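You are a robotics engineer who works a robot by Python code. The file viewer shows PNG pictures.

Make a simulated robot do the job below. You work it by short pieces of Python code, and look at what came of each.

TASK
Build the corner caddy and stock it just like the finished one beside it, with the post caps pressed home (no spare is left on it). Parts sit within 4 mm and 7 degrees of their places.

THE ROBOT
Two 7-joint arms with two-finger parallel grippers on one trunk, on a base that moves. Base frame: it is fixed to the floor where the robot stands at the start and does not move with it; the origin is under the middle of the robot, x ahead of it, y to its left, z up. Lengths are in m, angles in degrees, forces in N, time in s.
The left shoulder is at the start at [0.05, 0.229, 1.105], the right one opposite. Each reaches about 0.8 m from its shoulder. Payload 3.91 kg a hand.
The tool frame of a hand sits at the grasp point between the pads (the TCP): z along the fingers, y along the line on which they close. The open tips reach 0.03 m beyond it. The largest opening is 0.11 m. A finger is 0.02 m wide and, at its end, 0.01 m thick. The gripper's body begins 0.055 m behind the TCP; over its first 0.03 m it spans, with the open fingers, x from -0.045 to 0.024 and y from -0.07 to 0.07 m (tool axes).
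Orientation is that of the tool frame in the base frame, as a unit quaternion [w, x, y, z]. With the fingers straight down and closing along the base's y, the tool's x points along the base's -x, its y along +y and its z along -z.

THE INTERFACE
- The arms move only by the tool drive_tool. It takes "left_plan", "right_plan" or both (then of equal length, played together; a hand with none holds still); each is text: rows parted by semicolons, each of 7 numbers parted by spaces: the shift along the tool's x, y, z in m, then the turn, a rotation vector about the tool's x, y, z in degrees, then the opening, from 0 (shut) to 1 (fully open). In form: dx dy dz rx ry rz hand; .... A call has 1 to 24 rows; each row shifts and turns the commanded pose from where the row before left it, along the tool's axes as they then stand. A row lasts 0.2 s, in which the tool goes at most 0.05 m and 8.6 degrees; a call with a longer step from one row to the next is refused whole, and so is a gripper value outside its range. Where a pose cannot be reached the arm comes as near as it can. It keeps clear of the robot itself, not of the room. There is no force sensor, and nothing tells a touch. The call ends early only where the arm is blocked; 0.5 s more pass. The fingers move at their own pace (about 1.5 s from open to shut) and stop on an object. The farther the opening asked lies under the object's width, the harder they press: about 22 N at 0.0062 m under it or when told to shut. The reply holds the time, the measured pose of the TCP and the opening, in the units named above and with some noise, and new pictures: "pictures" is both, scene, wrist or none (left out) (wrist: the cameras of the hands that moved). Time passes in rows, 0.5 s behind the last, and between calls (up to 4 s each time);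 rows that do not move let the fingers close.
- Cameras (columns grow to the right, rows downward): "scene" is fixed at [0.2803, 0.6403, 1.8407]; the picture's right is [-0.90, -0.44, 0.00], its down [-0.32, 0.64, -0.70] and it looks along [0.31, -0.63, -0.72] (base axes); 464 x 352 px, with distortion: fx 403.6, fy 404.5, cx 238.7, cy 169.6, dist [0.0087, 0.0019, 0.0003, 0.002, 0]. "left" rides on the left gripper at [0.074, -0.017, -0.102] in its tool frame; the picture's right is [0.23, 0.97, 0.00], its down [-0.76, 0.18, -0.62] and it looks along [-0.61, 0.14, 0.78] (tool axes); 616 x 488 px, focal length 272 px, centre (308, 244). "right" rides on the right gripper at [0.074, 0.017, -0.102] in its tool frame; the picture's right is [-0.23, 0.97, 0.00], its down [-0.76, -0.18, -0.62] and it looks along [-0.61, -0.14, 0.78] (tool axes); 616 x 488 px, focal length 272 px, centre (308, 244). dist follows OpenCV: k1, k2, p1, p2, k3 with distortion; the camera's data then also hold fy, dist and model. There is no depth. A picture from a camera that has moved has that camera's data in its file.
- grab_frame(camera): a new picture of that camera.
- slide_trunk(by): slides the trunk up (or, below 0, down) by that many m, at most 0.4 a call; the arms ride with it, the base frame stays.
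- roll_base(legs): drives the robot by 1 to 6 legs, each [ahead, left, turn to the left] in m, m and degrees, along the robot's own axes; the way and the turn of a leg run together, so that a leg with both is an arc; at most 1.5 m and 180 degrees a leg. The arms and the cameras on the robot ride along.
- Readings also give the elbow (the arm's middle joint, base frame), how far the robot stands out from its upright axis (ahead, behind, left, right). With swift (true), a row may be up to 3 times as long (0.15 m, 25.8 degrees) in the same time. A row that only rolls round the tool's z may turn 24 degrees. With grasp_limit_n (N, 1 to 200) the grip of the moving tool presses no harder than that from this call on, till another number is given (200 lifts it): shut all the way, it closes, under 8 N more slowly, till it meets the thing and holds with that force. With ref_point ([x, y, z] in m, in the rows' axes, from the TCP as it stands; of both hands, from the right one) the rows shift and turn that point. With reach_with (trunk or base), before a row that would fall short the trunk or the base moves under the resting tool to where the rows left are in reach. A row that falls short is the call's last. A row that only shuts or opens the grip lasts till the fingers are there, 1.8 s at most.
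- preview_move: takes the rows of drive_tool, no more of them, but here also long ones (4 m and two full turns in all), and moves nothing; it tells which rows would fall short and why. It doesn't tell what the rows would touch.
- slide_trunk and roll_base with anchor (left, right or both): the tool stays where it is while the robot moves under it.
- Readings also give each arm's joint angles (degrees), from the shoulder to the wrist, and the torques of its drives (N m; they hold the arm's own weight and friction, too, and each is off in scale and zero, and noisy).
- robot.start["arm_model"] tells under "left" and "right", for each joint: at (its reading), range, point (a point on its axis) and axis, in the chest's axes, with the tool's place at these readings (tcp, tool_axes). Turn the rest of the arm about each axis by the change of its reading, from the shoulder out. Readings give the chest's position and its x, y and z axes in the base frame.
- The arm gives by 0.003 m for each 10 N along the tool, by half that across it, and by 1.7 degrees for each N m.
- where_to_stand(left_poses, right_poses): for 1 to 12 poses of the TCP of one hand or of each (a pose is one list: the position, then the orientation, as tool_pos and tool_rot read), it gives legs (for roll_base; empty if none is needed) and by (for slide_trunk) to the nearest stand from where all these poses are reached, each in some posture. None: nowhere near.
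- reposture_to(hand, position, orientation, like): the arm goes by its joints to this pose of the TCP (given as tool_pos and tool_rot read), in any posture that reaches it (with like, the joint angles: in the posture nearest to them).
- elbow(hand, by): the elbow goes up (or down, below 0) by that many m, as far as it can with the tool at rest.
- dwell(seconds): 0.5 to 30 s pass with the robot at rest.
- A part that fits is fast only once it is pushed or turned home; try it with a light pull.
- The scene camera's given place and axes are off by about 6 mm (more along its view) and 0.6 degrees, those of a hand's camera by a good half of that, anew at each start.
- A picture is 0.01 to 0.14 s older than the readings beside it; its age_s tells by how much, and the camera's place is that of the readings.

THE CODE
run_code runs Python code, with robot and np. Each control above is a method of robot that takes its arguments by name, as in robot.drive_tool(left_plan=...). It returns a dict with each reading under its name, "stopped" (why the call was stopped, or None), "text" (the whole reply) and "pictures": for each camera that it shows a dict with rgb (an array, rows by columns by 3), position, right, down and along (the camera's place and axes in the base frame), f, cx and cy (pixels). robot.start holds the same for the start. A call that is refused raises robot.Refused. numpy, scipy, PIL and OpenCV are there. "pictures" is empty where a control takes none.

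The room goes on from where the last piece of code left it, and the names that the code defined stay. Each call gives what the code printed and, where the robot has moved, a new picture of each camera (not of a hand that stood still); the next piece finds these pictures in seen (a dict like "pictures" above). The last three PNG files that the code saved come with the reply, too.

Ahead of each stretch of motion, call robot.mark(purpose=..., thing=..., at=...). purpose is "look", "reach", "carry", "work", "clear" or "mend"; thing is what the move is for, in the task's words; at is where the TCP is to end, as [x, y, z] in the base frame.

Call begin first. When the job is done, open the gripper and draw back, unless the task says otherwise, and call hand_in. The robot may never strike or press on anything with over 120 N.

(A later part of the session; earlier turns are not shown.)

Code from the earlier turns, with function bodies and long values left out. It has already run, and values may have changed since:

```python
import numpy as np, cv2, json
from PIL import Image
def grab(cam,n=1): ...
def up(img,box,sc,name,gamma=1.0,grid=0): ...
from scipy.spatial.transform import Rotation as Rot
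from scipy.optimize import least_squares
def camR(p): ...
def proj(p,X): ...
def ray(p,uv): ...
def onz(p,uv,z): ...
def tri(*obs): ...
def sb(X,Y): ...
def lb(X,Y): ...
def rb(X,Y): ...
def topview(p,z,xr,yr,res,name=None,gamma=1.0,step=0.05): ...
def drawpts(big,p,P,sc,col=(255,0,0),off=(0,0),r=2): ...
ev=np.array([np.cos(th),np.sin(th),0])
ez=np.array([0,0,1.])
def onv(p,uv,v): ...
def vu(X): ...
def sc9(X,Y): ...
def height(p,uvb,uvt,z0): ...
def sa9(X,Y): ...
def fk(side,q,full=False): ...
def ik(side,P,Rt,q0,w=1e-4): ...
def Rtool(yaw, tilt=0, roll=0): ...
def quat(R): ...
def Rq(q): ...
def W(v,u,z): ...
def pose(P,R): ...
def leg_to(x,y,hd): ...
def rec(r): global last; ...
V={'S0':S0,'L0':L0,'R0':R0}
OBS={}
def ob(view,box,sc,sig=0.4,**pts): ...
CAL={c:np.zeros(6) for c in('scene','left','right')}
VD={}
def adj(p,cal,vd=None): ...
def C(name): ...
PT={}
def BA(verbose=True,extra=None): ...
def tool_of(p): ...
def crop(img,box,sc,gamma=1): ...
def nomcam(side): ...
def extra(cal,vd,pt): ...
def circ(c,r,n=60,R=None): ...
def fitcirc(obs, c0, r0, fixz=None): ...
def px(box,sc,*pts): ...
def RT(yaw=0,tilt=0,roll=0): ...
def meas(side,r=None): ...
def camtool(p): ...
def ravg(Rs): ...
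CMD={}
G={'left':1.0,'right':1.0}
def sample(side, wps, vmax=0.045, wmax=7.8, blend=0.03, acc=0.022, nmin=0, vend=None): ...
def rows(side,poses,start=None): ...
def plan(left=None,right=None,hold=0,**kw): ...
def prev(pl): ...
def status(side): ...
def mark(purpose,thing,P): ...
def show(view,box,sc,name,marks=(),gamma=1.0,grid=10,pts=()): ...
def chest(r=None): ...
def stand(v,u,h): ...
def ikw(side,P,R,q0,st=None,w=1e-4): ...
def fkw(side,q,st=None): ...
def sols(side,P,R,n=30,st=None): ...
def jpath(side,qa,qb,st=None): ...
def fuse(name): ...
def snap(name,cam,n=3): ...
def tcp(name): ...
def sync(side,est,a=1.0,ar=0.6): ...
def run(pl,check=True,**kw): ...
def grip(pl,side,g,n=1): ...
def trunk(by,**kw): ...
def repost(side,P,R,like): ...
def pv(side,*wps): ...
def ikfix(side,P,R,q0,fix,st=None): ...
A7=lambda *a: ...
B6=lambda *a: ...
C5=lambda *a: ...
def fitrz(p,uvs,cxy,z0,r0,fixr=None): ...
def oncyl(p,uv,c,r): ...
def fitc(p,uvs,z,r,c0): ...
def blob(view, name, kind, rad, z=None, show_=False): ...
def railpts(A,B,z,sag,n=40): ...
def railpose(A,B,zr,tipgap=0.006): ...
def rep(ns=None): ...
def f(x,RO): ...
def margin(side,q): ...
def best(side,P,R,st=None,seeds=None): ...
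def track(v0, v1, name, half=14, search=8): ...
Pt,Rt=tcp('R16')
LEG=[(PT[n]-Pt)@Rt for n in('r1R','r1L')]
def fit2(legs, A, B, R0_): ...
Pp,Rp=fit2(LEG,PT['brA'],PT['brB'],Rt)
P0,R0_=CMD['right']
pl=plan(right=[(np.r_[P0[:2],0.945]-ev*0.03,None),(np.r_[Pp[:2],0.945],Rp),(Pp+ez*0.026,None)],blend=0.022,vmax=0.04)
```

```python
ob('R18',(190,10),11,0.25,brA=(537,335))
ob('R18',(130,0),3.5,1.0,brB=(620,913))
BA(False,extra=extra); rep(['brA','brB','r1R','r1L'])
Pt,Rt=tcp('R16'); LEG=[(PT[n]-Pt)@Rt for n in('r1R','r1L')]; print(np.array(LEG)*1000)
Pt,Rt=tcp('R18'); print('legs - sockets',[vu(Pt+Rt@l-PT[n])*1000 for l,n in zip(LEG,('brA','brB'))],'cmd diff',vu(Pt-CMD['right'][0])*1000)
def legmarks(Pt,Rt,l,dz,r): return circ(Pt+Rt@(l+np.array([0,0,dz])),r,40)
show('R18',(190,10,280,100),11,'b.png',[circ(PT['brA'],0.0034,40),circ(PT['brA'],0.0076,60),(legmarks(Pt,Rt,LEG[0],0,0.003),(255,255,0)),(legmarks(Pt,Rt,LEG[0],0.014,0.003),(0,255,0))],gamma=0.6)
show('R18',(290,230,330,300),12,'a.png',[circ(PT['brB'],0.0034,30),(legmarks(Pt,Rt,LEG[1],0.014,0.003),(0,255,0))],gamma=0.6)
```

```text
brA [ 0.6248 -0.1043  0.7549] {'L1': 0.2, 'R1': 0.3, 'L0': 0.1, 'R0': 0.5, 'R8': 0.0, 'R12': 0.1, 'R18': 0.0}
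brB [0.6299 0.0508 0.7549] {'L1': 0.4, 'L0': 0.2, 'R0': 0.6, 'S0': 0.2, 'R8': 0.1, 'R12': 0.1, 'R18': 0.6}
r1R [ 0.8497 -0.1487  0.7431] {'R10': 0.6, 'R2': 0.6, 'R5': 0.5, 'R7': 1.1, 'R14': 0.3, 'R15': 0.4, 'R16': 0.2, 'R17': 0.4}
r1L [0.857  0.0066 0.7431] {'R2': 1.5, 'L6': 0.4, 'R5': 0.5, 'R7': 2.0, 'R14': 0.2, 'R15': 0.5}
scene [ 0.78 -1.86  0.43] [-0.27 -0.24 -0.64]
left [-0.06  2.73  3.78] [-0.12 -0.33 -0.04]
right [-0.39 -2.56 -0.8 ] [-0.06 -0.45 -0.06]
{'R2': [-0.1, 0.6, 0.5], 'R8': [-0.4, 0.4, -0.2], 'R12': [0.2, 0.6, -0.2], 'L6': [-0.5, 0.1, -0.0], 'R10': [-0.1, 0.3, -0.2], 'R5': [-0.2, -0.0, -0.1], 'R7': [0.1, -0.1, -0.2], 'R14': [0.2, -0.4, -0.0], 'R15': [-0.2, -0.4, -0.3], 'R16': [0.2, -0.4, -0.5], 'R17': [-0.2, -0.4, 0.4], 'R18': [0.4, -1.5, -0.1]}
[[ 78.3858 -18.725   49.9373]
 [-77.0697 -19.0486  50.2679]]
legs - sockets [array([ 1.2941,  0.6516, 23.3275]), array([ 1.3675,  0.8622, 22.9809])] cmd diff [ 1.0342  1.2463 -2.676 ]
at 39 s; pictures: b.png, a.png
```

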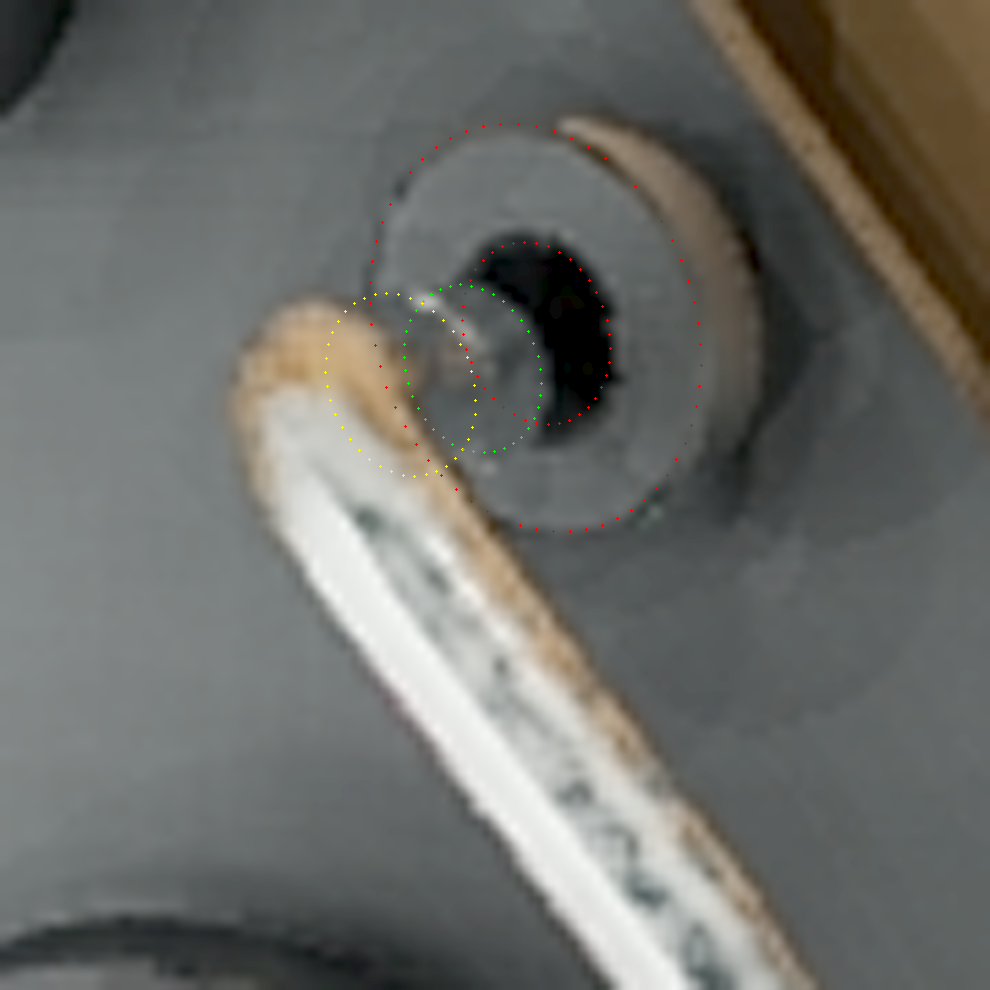

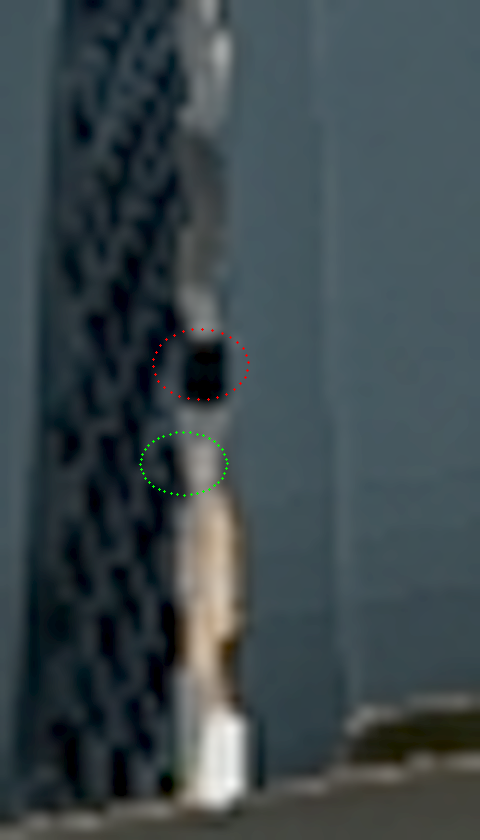

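```python
sync('right',tcp('R18'),1.0,0.8)
Pp,Rp=fit2(LEG,PT['brA'],PT['brB'],Rt)
r=run(plan(right=[(Pp+ez*0.018,Rp)],vmax=0.005,acc=0.005)); snap('R19','right')
uv,sc_=track('R18','R19','brA',17,8); print(uv,sc_)
up(V['R19']['rgb'],(190,10,280,100),11,'b.png',0.6,10)
up(V['R19']['rgb'],(290,230,330,300),12,'a.png',0.6,10)
```

```text
{"right joints allow a turn about the tool's z of": [50.0, -200.0]}
right vuz [ 0.6071 -0.0257  0.8233] err mm [-1.2 -0.2  0.4] deg [0.12 0.01 0.01] w 0.0048 q [83.6, 12.7, -97.0, 131.5, 79.6, -88.0, 31.3] tq [9.66, 0.31, 5.8, 1.53, 0.01, 0.08, 0.07]
t 39.8 chest [0.3689, -0.1013, 1.0657]
[238.7525  40.6702] 0.85149235
at 40 s; pictures: scene, right, b.png, a.png
```

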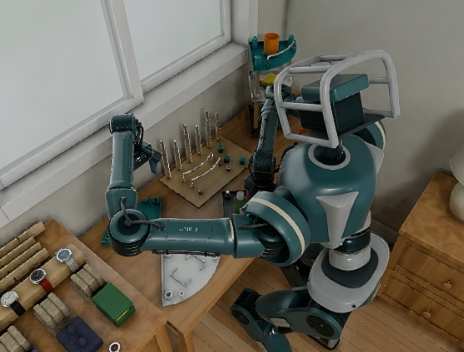

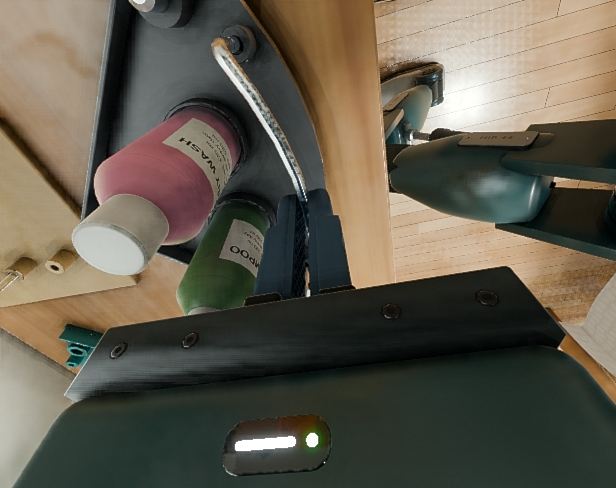

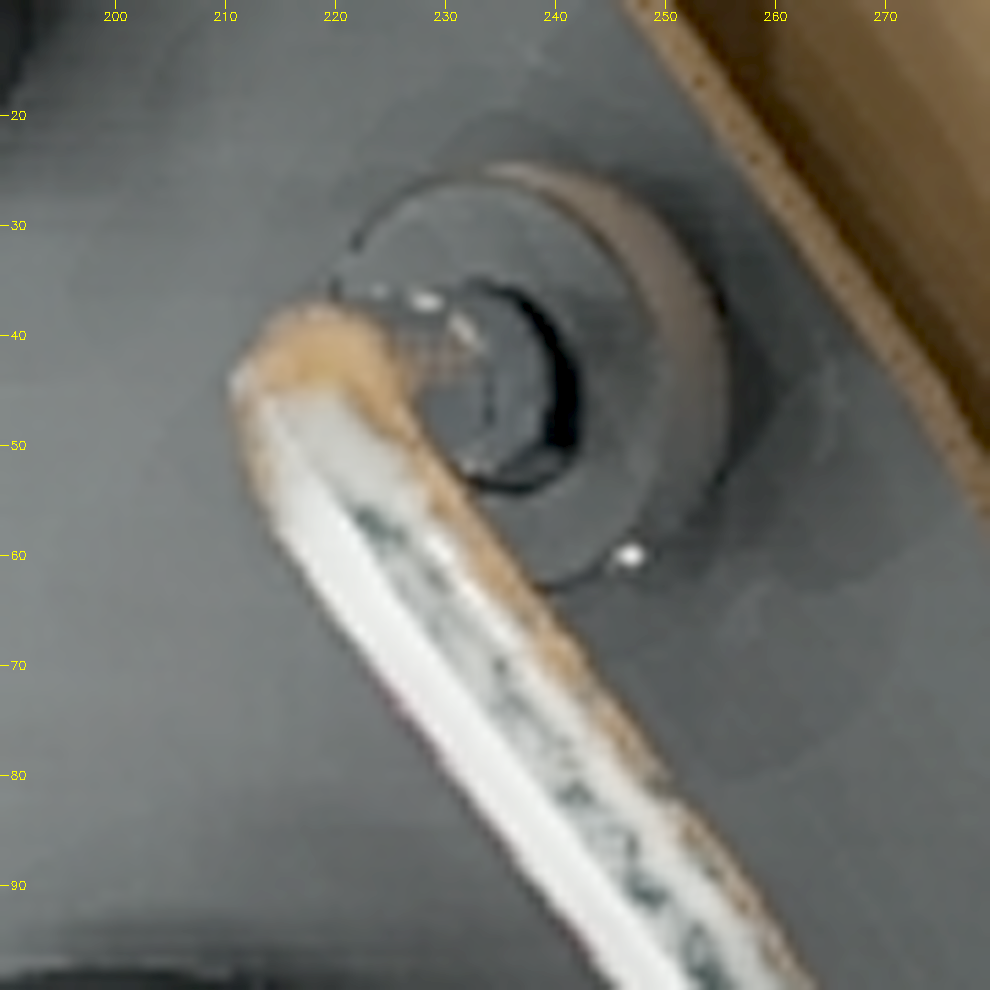

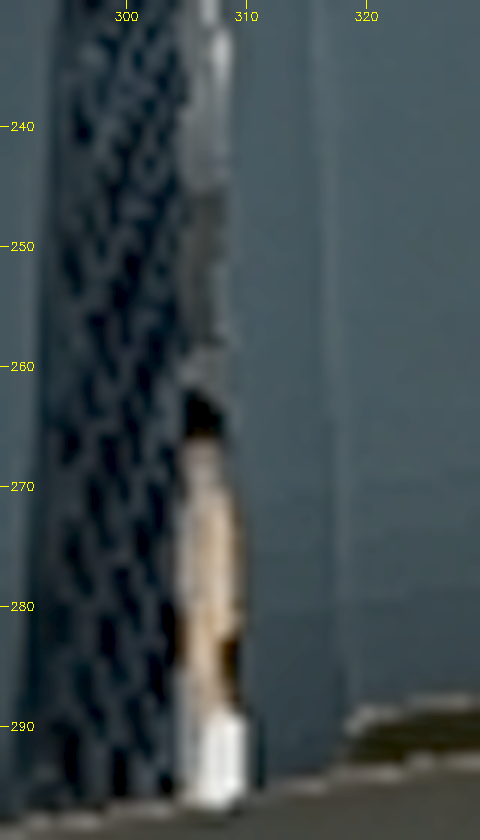

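```python
ob('R19',(190,10),11,0.25,brA=(496,386))
ob('R19',(290,230),12,1.0,brB=(202,421))
def loc(view):
    # place one view by the landmarks seen in it, the rest held fixed
    p=V[view]; ns=[n for v,n in OBS if v==view and n in PT]
    def f(x):
        q=adj(p,CAL[p['cam']],x)
        return np.r_[((proj(q,np.array([PT[n] for n in ns]))-np.array([OBS[view,n][0] for n in ns]))/np.array([OBS[view,n][1] for n in ns])[:,None]).ravel(),x/np.r_[[.0008]*3,[np.radians(.06)]*3]]
    o=least_squares(f,np.zeros(6),x_scale=.001); VD[view]=o.x
    print(view,'shift',(vu(o.x[:3])*1000).round(1),'res',{n:round(float(np.linalg.norm(proj(C(view),PT[n])[0]-OBS[view,n][0])),1) for n in ns})
    return tcp(view)
Pt,Rt=loc('R19'); print('legs - sockets',[vu(Pt+Rt@l-PT[n])*1000 for l,n in zip(LEG,('brA','brB'))])
sync('right',(Pt,Rt),0.8,0.3)
r=run(plan(right=[(Pp+ez*0.0155,Rp),(Pp+ez*0.009,Rp)],vmax=0.004,acc=0.004)); snap('R20','right')
print(vu(V['R20']['tool'][0]-CMD['right'][0])*1000)
up(V['R20']['rgb'],(190,10,280,100),11,'b.png',0.6,10)
up(V['R20']['rgb'],(290,230,330,300),12,'a.png',0.6,10)
```

```text
R19 shift [ 1.2 -0.6  0.1] res {'brA': 0.0, 'brB': 1.5}
legs - sockets [array([-0.4151, -0.7036, 19.1233]), array([-0.2204, -0.4971, 18.7554])]
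{"right joints allow a turn about the tool's z of": [50.0, -200.0]}
right vuz [ 0.6075 -0.0238  0.8136] err mm [-0.7  1.7 -0.3] deg [0.03 0.08 0.01] w 0.0048 q [82.6, 12.7, -98.4, 131.0, 77.8, -87.3, 31.0] tq [9.99, -0.42, 5.59, 1.36, 0.12, -0.2, 0.07]
t 40.8 chest [0.369, -0.1013, 1.0657]
[-0.1063  0.7254  0.0523]
at 41 s; pictures: scene, right, b.png, a.png
```

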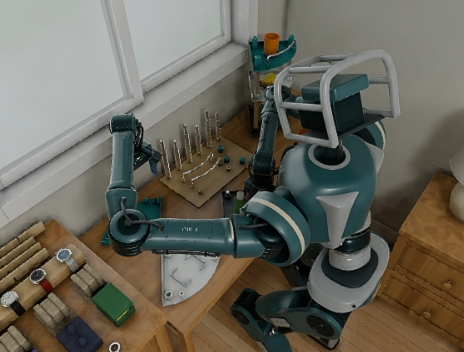

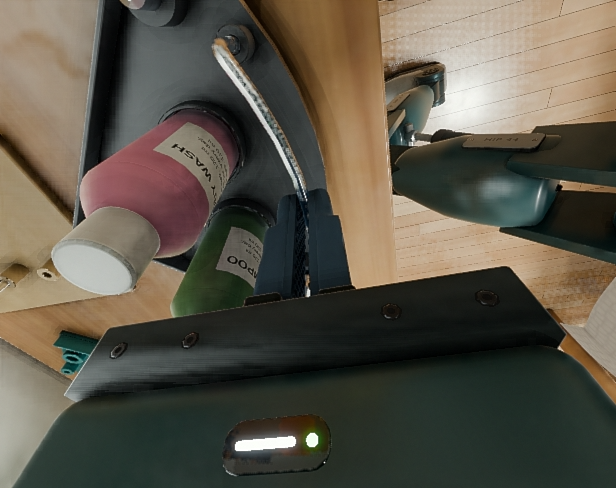

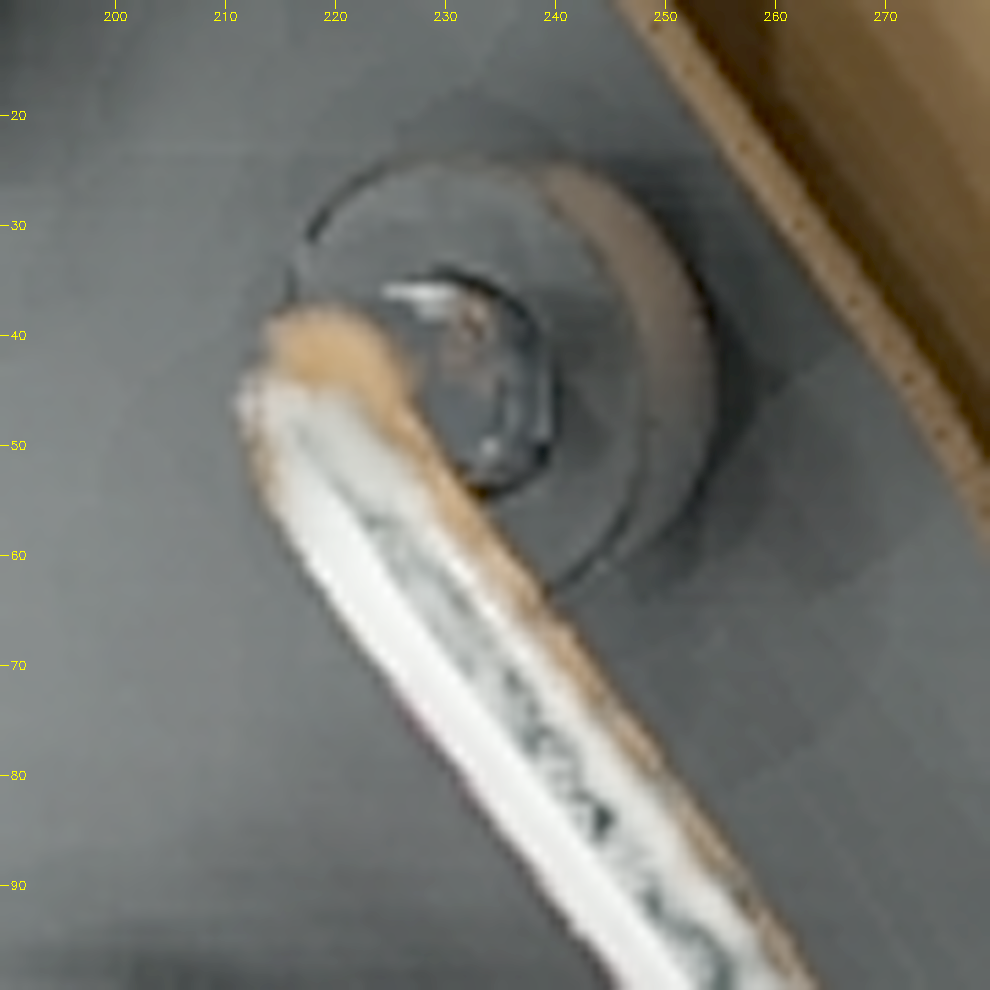

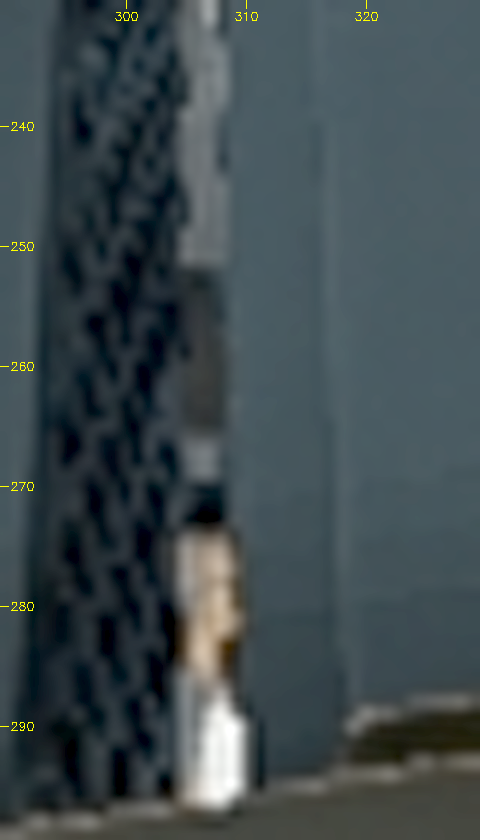

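```python
mark('work','rail',Pp)
r=run(plan(right=[(Pp-ez*0.0028,Rp)],vmax=0.005,acc=0.004)); snap('R21','right')
print(vu(V['R21']['tool'][0]-CMD['right'][0])*1000)
Image.fromarray(np.hstack([crop(V[n]['rgb'],(190,10,330,300),3.5,0.6) for n in('R16','R20','R21')])).save('a.png')
up(V['R21']['rgb'],(190,10,280,100),11,'b.png',0.6,10)
```

```text
{"right joints allow a turn about the tool's z of": [50.0, -200.0]}
right vuz [ 0.608  -0.025   0.8045] err mm [-0.2  0.5  2.4] deg [ 0.13 -0.15 -0.15] w 0.0048 q [81.7, 12.8, -99.8, 130.6, 75.8, -86.6, 30.9] tq [8.06, -0.15, 3.01, 1.18, 0.17, -0.29, 0.05]
t 41.8 chest [0.3687, -0.1012, 1.0658]
[-0.0444  0.1602  2.8065]
at 42 s; pictures: scene, right, a.png, b.png
```

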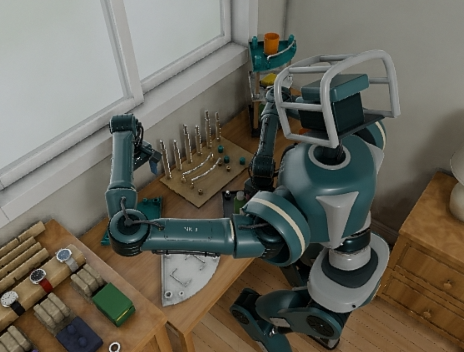

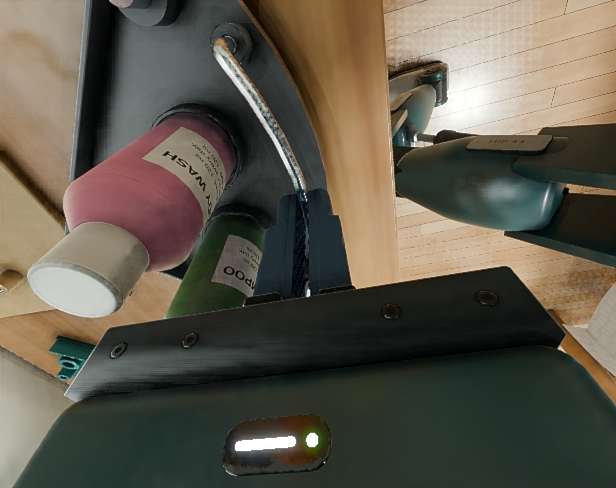

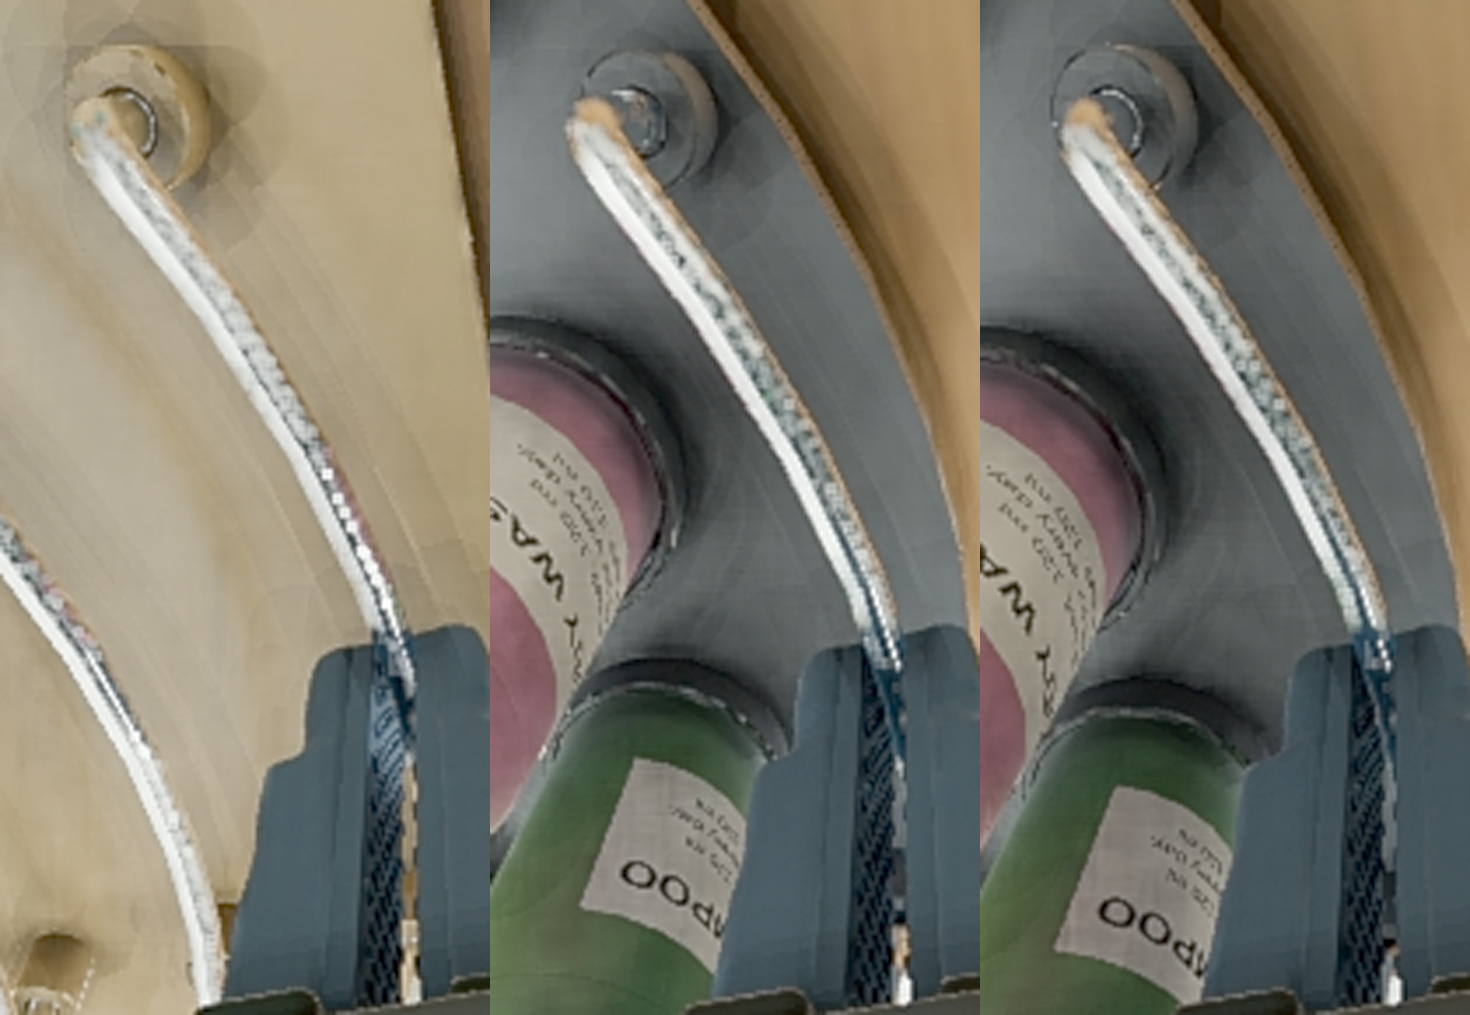

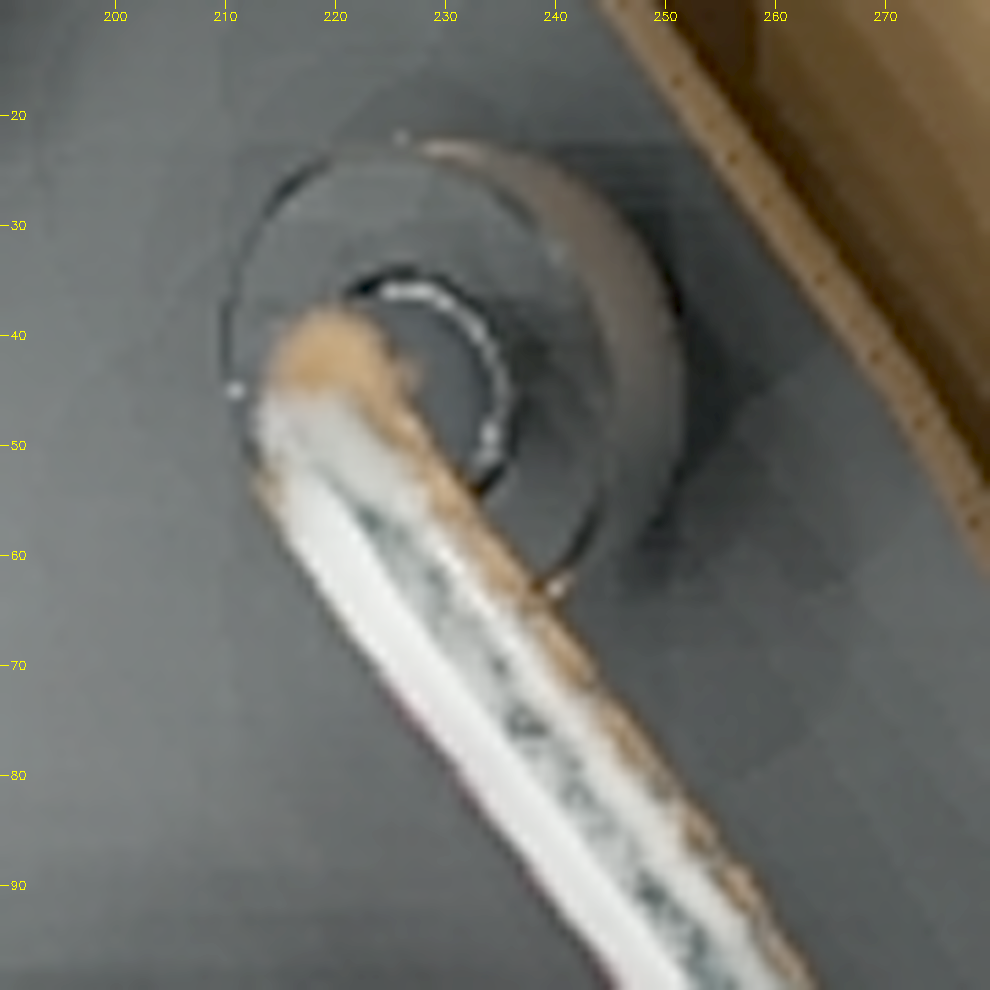

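```python
def postpose(xy,zg,hd,tilt=30,d=0.010):
    R=RT(hd,tilt); return np.r_[xy[:2],zg]-R[:,2]*d,R
POST={1:W(1.005,0.022,0),2:W(1.005,-0.035,0),3:W(1.004,-0.092,0),4:W(1.003,-0.148,0),5:W(1.002,-0.205,0),6:W(1.0,-0.261,0)}
CMD['left']=meas('left')
sync('right',(CMD['right'][0],CMD['right'][1]))
P0,R0_=CMD['right']
PL,RL=postpose(POST[1],0.853,0); PR,RR=postpose(POST[5],0.853,0)
pre=-ev*0.045+ez*0.012
G['right']=0.14
pl=plan(left=[(W(0.88,0.12,0.94),RT(0,15),0.6),(PL+pre,RL,0.34)],right=[(np.r_[P0[:2],0.925],None,0.16),(W(0.76,-0.13,0.925),RT(45,10),0.3),(PR+pre,RR,0.34)],blend=0.03)
pl['right']=[(P0+ez*0.002,R0_,0.14)]*2+pl['right']; pl['left']=[(*CMD['left'],1.0)]*2+pl['left']
mark('reach','long posts',PL)
r=run(pl); snap('L22','left'); snap('R22','right')
def postmarks(c,z0,zs,zt): return [circ(np.r_[c[:2],z0],0.009,24),circ(np.r_[c[:2],zs],0.009,24),circ(np.r_[c[:2],zt],0.006,24)]
show('L22',(60,0,560,300),2.5,'a.png',postmarks(POST[1],0.7235,0.869,0.911)+postmarks(POST[2],0.7235,0.831,0.872)+postmarks(POST[3],0.7235,0.869,0.911))
show('R22',(60,0,560,300),2.5,'b.png',postmarks(POST[5],0.7235,0.869,0.911)+postmarks(POST[4],0.7235,0.831,0.872)+postmarks(POST[6],0.7235,0.831,0.872)+postmarks(POST[3],0.7235,0.869,0.911))
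```

```text
{"left joints allow a turn about the tool's z of": [70.0, -310.0], "right joints allow a turn about the tool's z of": [180.0, -240.0]}
left vuz [0.9547 0.0217 0.873 ] err mm [-0.3 -0.3 -0.7] deg [-0.03  0.16  0.14] w 0.0376 q [92.3, 18.4, -97.8, 87.0, -116.3, 73.3, -105.6] tq [9.65, -0.91, 8.76, 0.95, -0.57, -0.13, -0.02]
right vuz [ 0.9512 -0.2065  0.8742] err mm [-0.8 -1.5  0.5] deg [-0.21  0.26 -0.14] w 0.0371 q [81.8, 42.7, -83.4, 98.7, 59.1, -75.7, 58.6] tq [14.19, 1.14, 7.29, 1.22, -0.34, 0.32, 0.05]
t 46.2 chest [0.3688, -0.1011, 1.0638]
at 46 s; pictures: scene, right, left, a.png, b.png
```

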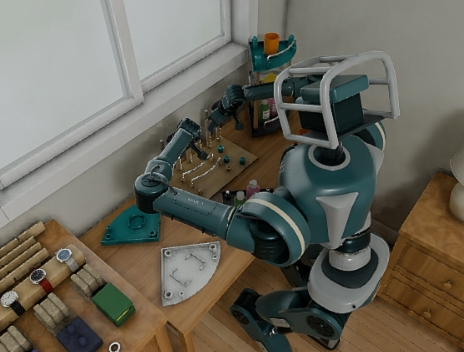

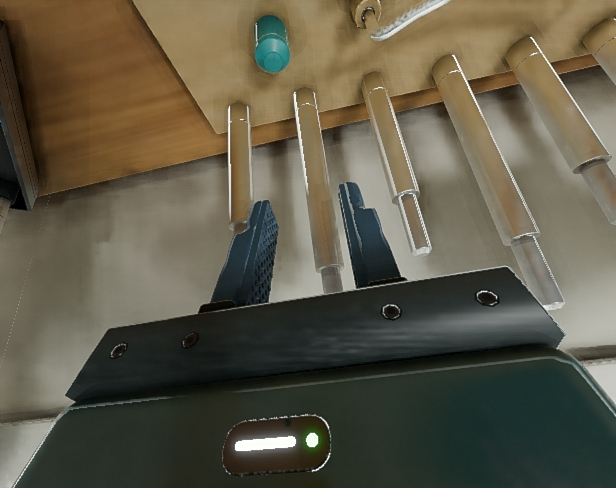

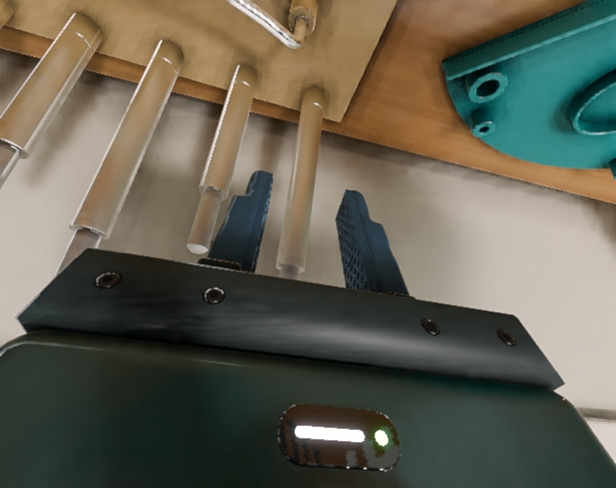

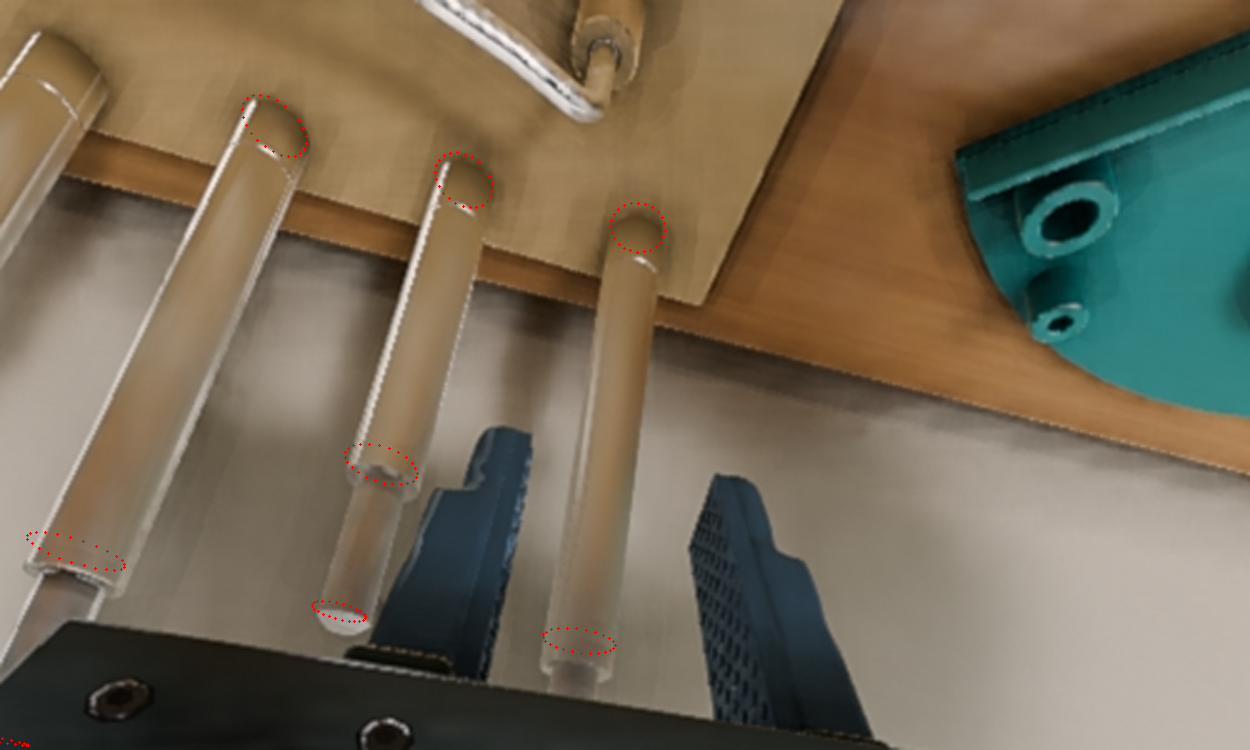

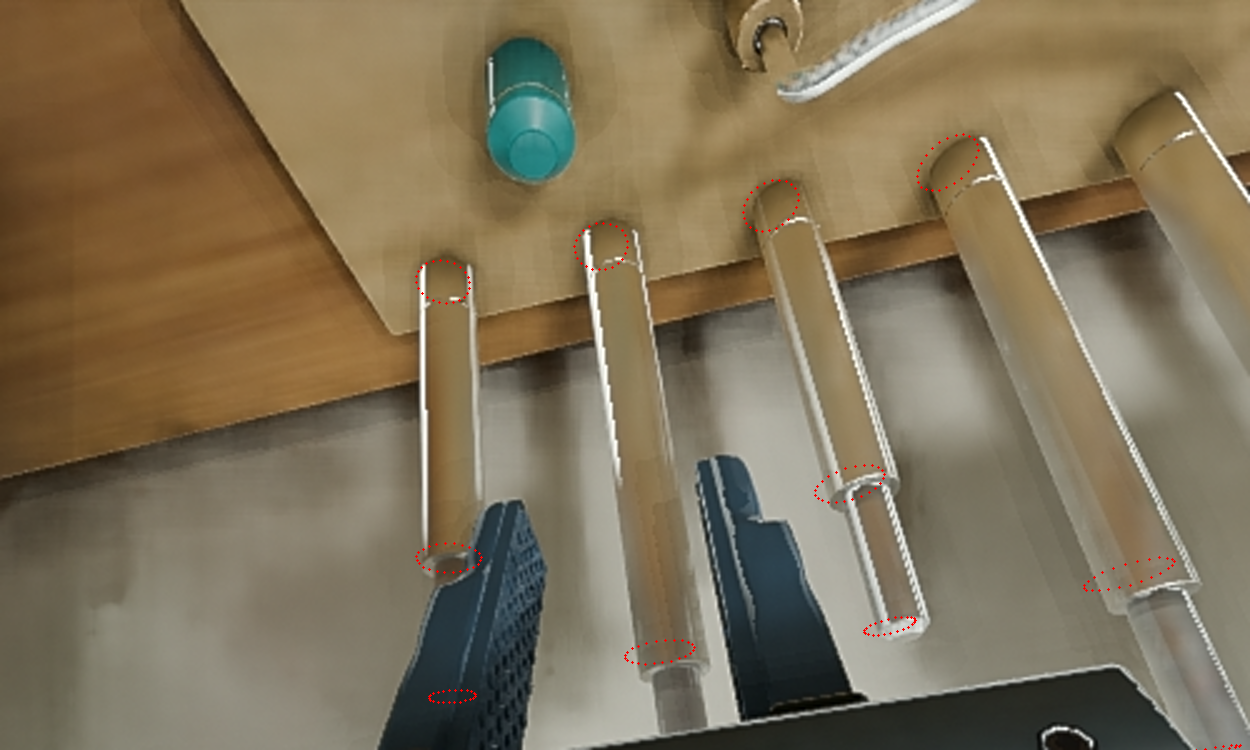

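```python
ob('L22',(60,0),2.5,0.6,p3s=(74,578),r3L=(604,55),tB=(1068,217),trB=(1060,323))
ob('R22',(60,0),2.5,0.6,p3s=(1153,597),r3R=(771,35),cap3=(533,156))
BA(False,extra=extra); rep(['p3s','r3L','r3R','tB','trB','cap3'])
Lp=lambda *a:px((60,0),2.5,*a)
def axisfit(p,feet,z0,lr,r=0.009):
    # feet: points on the near edge of the foot; lr: the shoulder's centre
    c,e=fitc(p,feet,z0,r,onz(p,feet[len(feet)//2],z0)+ev*r)
    zs=np.arange(0.8,0.93,0.0002); er=np.linalg.norm(proj(p,np.c_[np.full(len(zs),c[0]),np.full(len(zs),c[1]),zs])-lr,axis=1)
    return vu(c).round(4),round(zs[er.argmin()],4),round(er.min(),1)
print('p1',axisfit(C('L22'),Lp((612,228),(636,212),(660,222)),0.7235,Lp((577,668))[0]))
print('p2',axisfit(C('L22'),Lp((442,165),(465,157),(488,180)),0.7235,Lp((383,483))[0]))
print('p3',axisfit(C('L22'),Lp((252,100),(280,104),(306,135)),0.7235,Lp((74,578))[0]))
print('p3',axisfit(C('R22'),Lp((930,178),(950,148),(982,138)),0.7235,Lp((1153,597))[0]))
print('p4',axisfit(C('R22'),Lp((753,205),(772,183),(800,184)),0.7235,Lp((865,493))[0]))
print('p5',axisfit(C('R22'),Lp((585,235),(608,219),(634,230)),0.7235,Lp((673,670))[0]))
print('p6',axisfit(C('R22'),Lp((422,268),(446,256),(470,266)),0.7235,Lp((449,566))[0]))
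for nm,v,uv in(('p1','L22',(577,668)),('p2','L22',(383,483)),('p2t','L22',(342,622)),('p4','R22',(865,493)),('p4t','R22',(903,629)),('p5','R22',(673,670)),('p6','R22',(449,566))):
    print(nm,[vu(onv(C(v),Lp(uv)[0],vv)) for vv in(1.001,1.005)])
```

```text
p3s [ 1.0022 -0.0893  0.8753] {'L22': 0.1, 'R22': 0.1}
r3L [0.9465 0.0025 0.7436] {'R2': 0.9, 'L6': 0.2, 'R5': 0.3, 'R7': 0.7, 'R14': 0.3, 'L22': 0.1}
r3R [ 0.9397 -0.1527  0.7436] {'R10': 0.3, 'R5': 0.2, 'R7': 0.0, 'R14': 0.4, 'R15': 0.4, 'R16': 0.0, 'R22': 0.2}
tB [0.9541 0.1358 0.7385] {'L6': 0.3, 'L2': 0.2, 'S0': 0.8, 'L22': 0.3}
trB [0.9843 0.1602 0.7398] {'L6': 0.1, 'L2': 0.6, 'S0': 0.1, 'L22': 0.4}
cap3 [ 0.9453 -0.2133  0.7534] {'R10': 0.7, 'R7': 0.5, 'R22': 0.3}
scene [ 0.93 -1.77  0.02] [-0.29 -0.24 -0.66]
left [0.07 2.75 3.56] [-0.11 -0.31 -0.04]
right [-0.47 -2.59 -1.34] [-0.03 -0.42 -0.07]
{'L6': [-0.4, 0.0, 0.1], 'R10': [-0.0, 0.1, -0.0], 'R5': [-0.2, -0.1, -0.1], 'R7': [0.1, -0.2, -0.1], 'R14': [0.1, -0.4, -0.0], 'R15': [-0.2, -0.4, -0.3], 'R16': [0.2, -0.4, -0.4], 'R17': [-0.2, -0.4, 0.5], 'R18': [0.2, -1.2, -0.1], 'R19': [0.8, -0.5, 0.1], 'L22': [-0.1, 0.3, -0.3], 'R22': [-0.7, 0.2, -0.4]}
p1 (array([1.0073, 0.0231, 0.7235]), np.float64(0.8748), np.float64(0.1))
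p2 (array([ 1.0058, -0.0346,  0.7235]), np.float64(0.835), np.float64(1.8))
p3 (array([ 1.0042, -0.0914,  0.7235]), np.float64(0.8744), np.float64(1.8))
p3 (array([ 1.0047, -0.0878,  0.7235]), np.float64(0.8744), np.float64(0.2))
p4 (array([ 1.0022, -0.1455,  0.7235]), np.float64(0.834), np.float64(1.2))
p5 (array([ 0.9998, -0.2019,  0.7235]), np.float64(0.8742), np.float64(0.5))
p6 (array([ 0.9973, -0.2586,  0.7235]), np.float64(0.8342), np.float64(2.7))
p1 [array([1.001 , 0.0224, 0.8768]), array([1.005 , 0.0228, 0.8755])]
p2 [array([ 1.001 , -0.0323,  0.8378]), array([ 1.005 , -0.0333,  0.8355])]
p2t [array([ 1.001 , -0.0326,  0.8753]), array([ 1.005 , -0.0336,  0.874 ])]
p4 [array([ 1.001 , -0.145 ,  0.8345]), array([ 1.005 , -0.144 ,  0.8324])]
p4t [array([ 1.001 , -0.1454,  0.8732]), array([ 1.005 , -0.1444,  0.872 ])]
p5 [array([ 1.001 , -0.2024,  0.8739]), array([ 1.005 , -0.2027,  0.8727])]
p6 [array([ 1.001 , -0.2623,  0.8318]), array([ 1.005 , -0.264 ,  0.8296])]
at 46 s; pictures: none, as the robot has not moved
```

```python
POST={1:W(1.0068,0.023,0),2:W(1.005,-0.0333,0),3:W(1.0035,-0.0893,0),4:W(1.0015,-0.1455,0),5:W(0.9997,-0.202,0),6:W(0.9975,-0.259,0)}
sync('left',tcp('L22'),0.9,0.8); sync('right',tcp('R22'),0.9,0.8)
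ZG1=0.857
PL,RL=postpose(POST[1],ZG1,0); PR,RR=postpose(POST[5],ZG1,0)
pl=plan(left=[(PL,RL,0.28)],right=[(PR,RR,0.28)],vmax=0.016,acc=0.012)
for s in pl: pl[s].append((*pl[s][-1][:2],0.05))
mark('reach','long posts',PL)
r=run(pl); snap('L23','left'); snap('R23','right')
show('L23',(200,0,420,300),3.5,'a.png',postmarks(POST[1],0.7235,0.8745,0.915))
show('R23',(200,0,420,300),3.5,'b.png',postmarks(POST[5],0.7235,0.8745,0.915))
```

```text
{"left joints allow a turn about the tool's z of": [60.0, -310.0], "right joints allow a turn about the tool's z of": [180.0, -230.0]}
left vuz [1.0025 0.0231 0.8676] err mm [0.7 0.1 1.9] deg [ 0.04  0.28 -0.19] w 0.0173 q [91.0, 14.3, -97.2, 73.5, -114.0, 69.3, -115.0] tq [10.62, -0.88, 8.2, 0.71, -0.5, -0.21, -0.08]
right vuz [ 0.9953 -0.2003  0.8653] err mm [ 0.6  1.7 -0.4] deg [ 0.08 -0.08 -0.2 ] w 0.0174 q [82.4, 36.8, -84.4, 86.6, 60.2, -71.6, 53.4] tq [14.94, 1.04, 7.27, 1.1, -0.28, 0.31, 0.07]
t 48.1 chest [0.3692, -0.101, 1.0617]
at 48 s; pictures: scene, right, left, a.png, b.png
```

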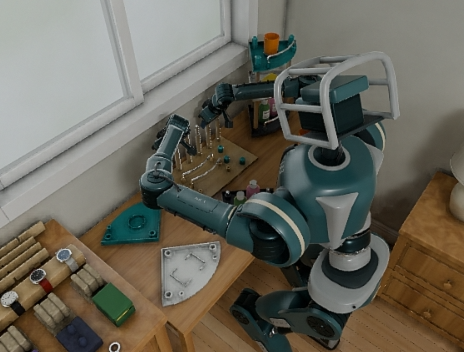

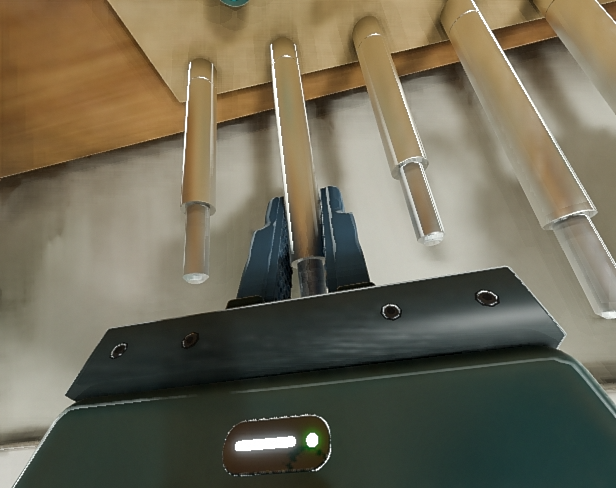

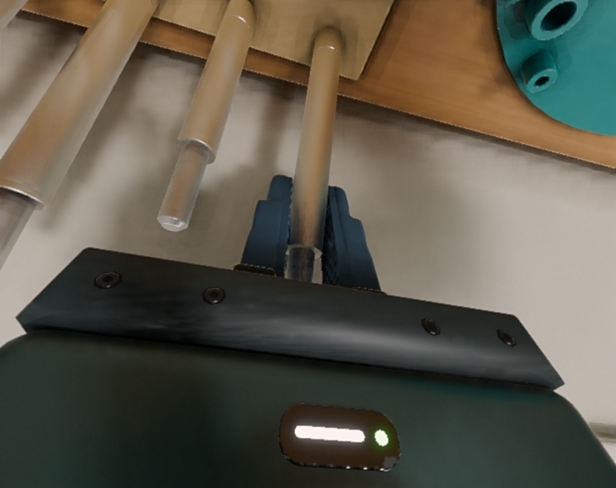

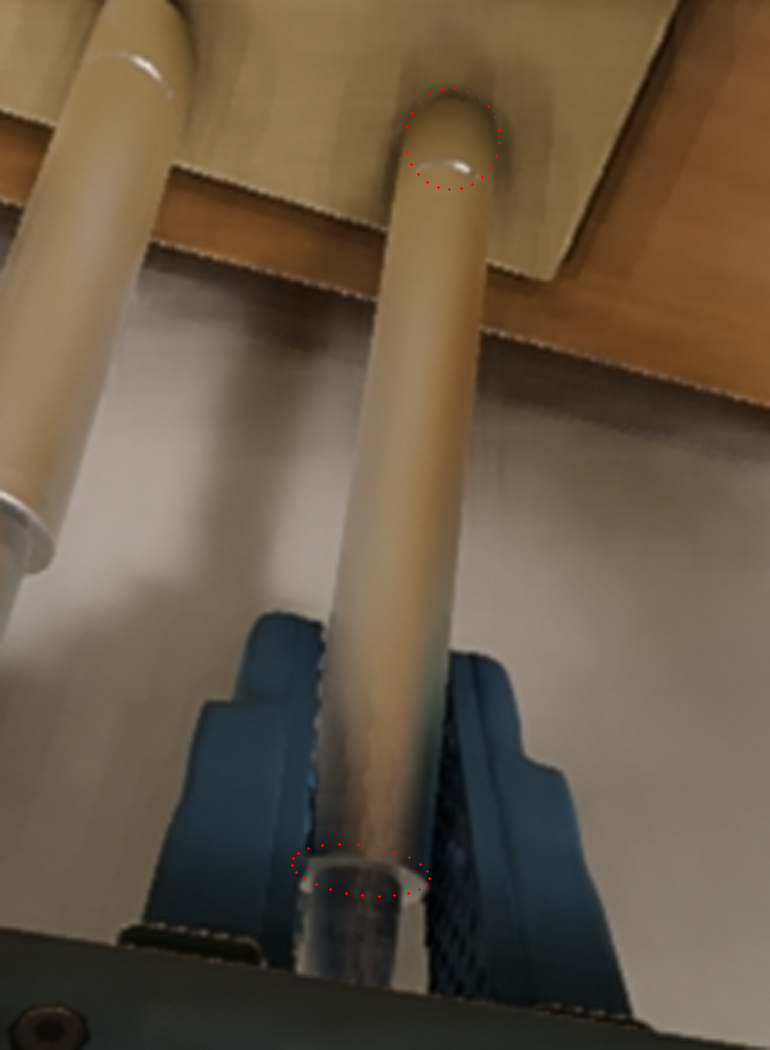

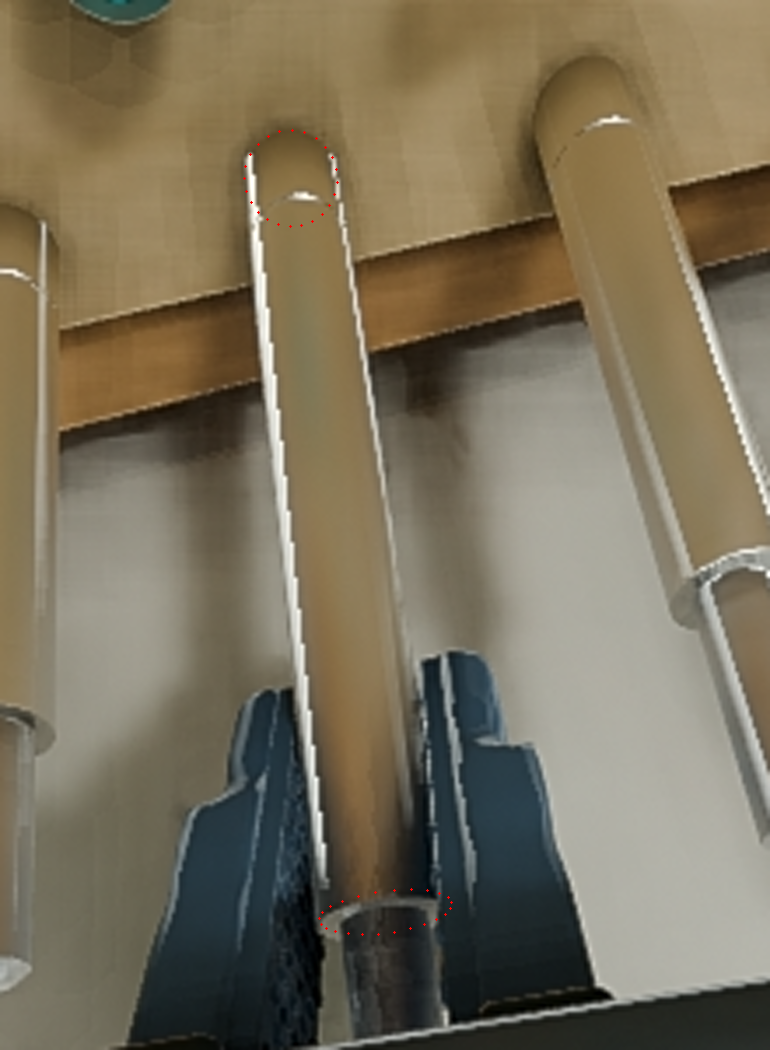

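```python
FOOT={};AX={}
for side,v,k,pts in(('left','L23',1,((405,130),(450,92),(494,125))),('right','R23',5,((249,160),(290,128),(333,155)))):
    c,e=fitc(C(v),px((200,0),3.5,*pts),0.7235,0.0088,POST[k]); Pt,Rt=tcp(v)
    FOOT[side]=(c-Pt)@Rt; AX[side]=ez@Rt; print(side,vu(c),FOOT[side]*1000,AX[side])
def footpose(side,X,hd,tilt=30):
    R=RT(hd,tilt); a=R@AX[side]; R=Rot.from_rotvec(np.cross(a,ez)).as_matrix()@R
    return np.array(X)-R@FOOT[side],R
P0,R0_=CMD['left']
A=np.r_[PT['pinA'][:2],0]
Pp,Rp=footpose('left',A+ez*0.780,-55)
wp=[(P0+ez*0.028,None),(P0+ez*0.075-ev*0.045,None),footpose('left',W(0.77,-0.10,0.815),-35),footpose('left',A+ez*0.812,-55),(Pp,Rp)]
pl=plan(left=wp,blend=0.014,vmax=0.035,acc=0.012)
print([vu(p[0]).round(3).tolist() for p in pl['left'][:5]])
mark('carry','long post',footpose('left',A+ez*0.754,-55)[0])
r=run(pl); snap('L24','left')
Pt,Rt=tcp('L24')
show('L24',(200,0,460,150),5,'a.png',[circ(PT['pinA'],0.006,24),(circ(Pt+Rt@FOOT['left'],0.0088,30),(255,255,0)),circ(A+ez*0.754,0.0115,30)],pts=['brA'],gamma=0.6)
```

```text
left [1.0072 0.0226 0.7235] [ 66.4391   0.0477 126.8263] [-0.4959  0.0007 -0.8684]
right [ 0.9992 -0.2016  0.7235] [ 68.1171  -0.2817 124.8588] [-0.5003  0.0013 -0.8658]
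[[1.002, 0.023, 0.875], [0.999, 0.023, 0.894], [0.979, 0.023, 0.918], [0.956, 0.021, 0.939], [0.928, 0.005, 0.943]]
{"left joints allow a turn about the tool's z of": [70.0, -30.0]}
left vuz [ 0.648  -0.1261  0.924 ] err mm [-1.7  0.6  0.9] deg [-0.01  0.2  -0.01] w 0.0173 q [99.0, 4.3, -89.6, 127.0, -110.4, 74.9, -107.7] tq [6.23, 0.05, 8.34, 0.38, -0.59, -0.21, -0.03]
t 51.8 chest [0.3693, -0.101, 1.0617]
at 52 s; pictures: scene, left, a.png
```

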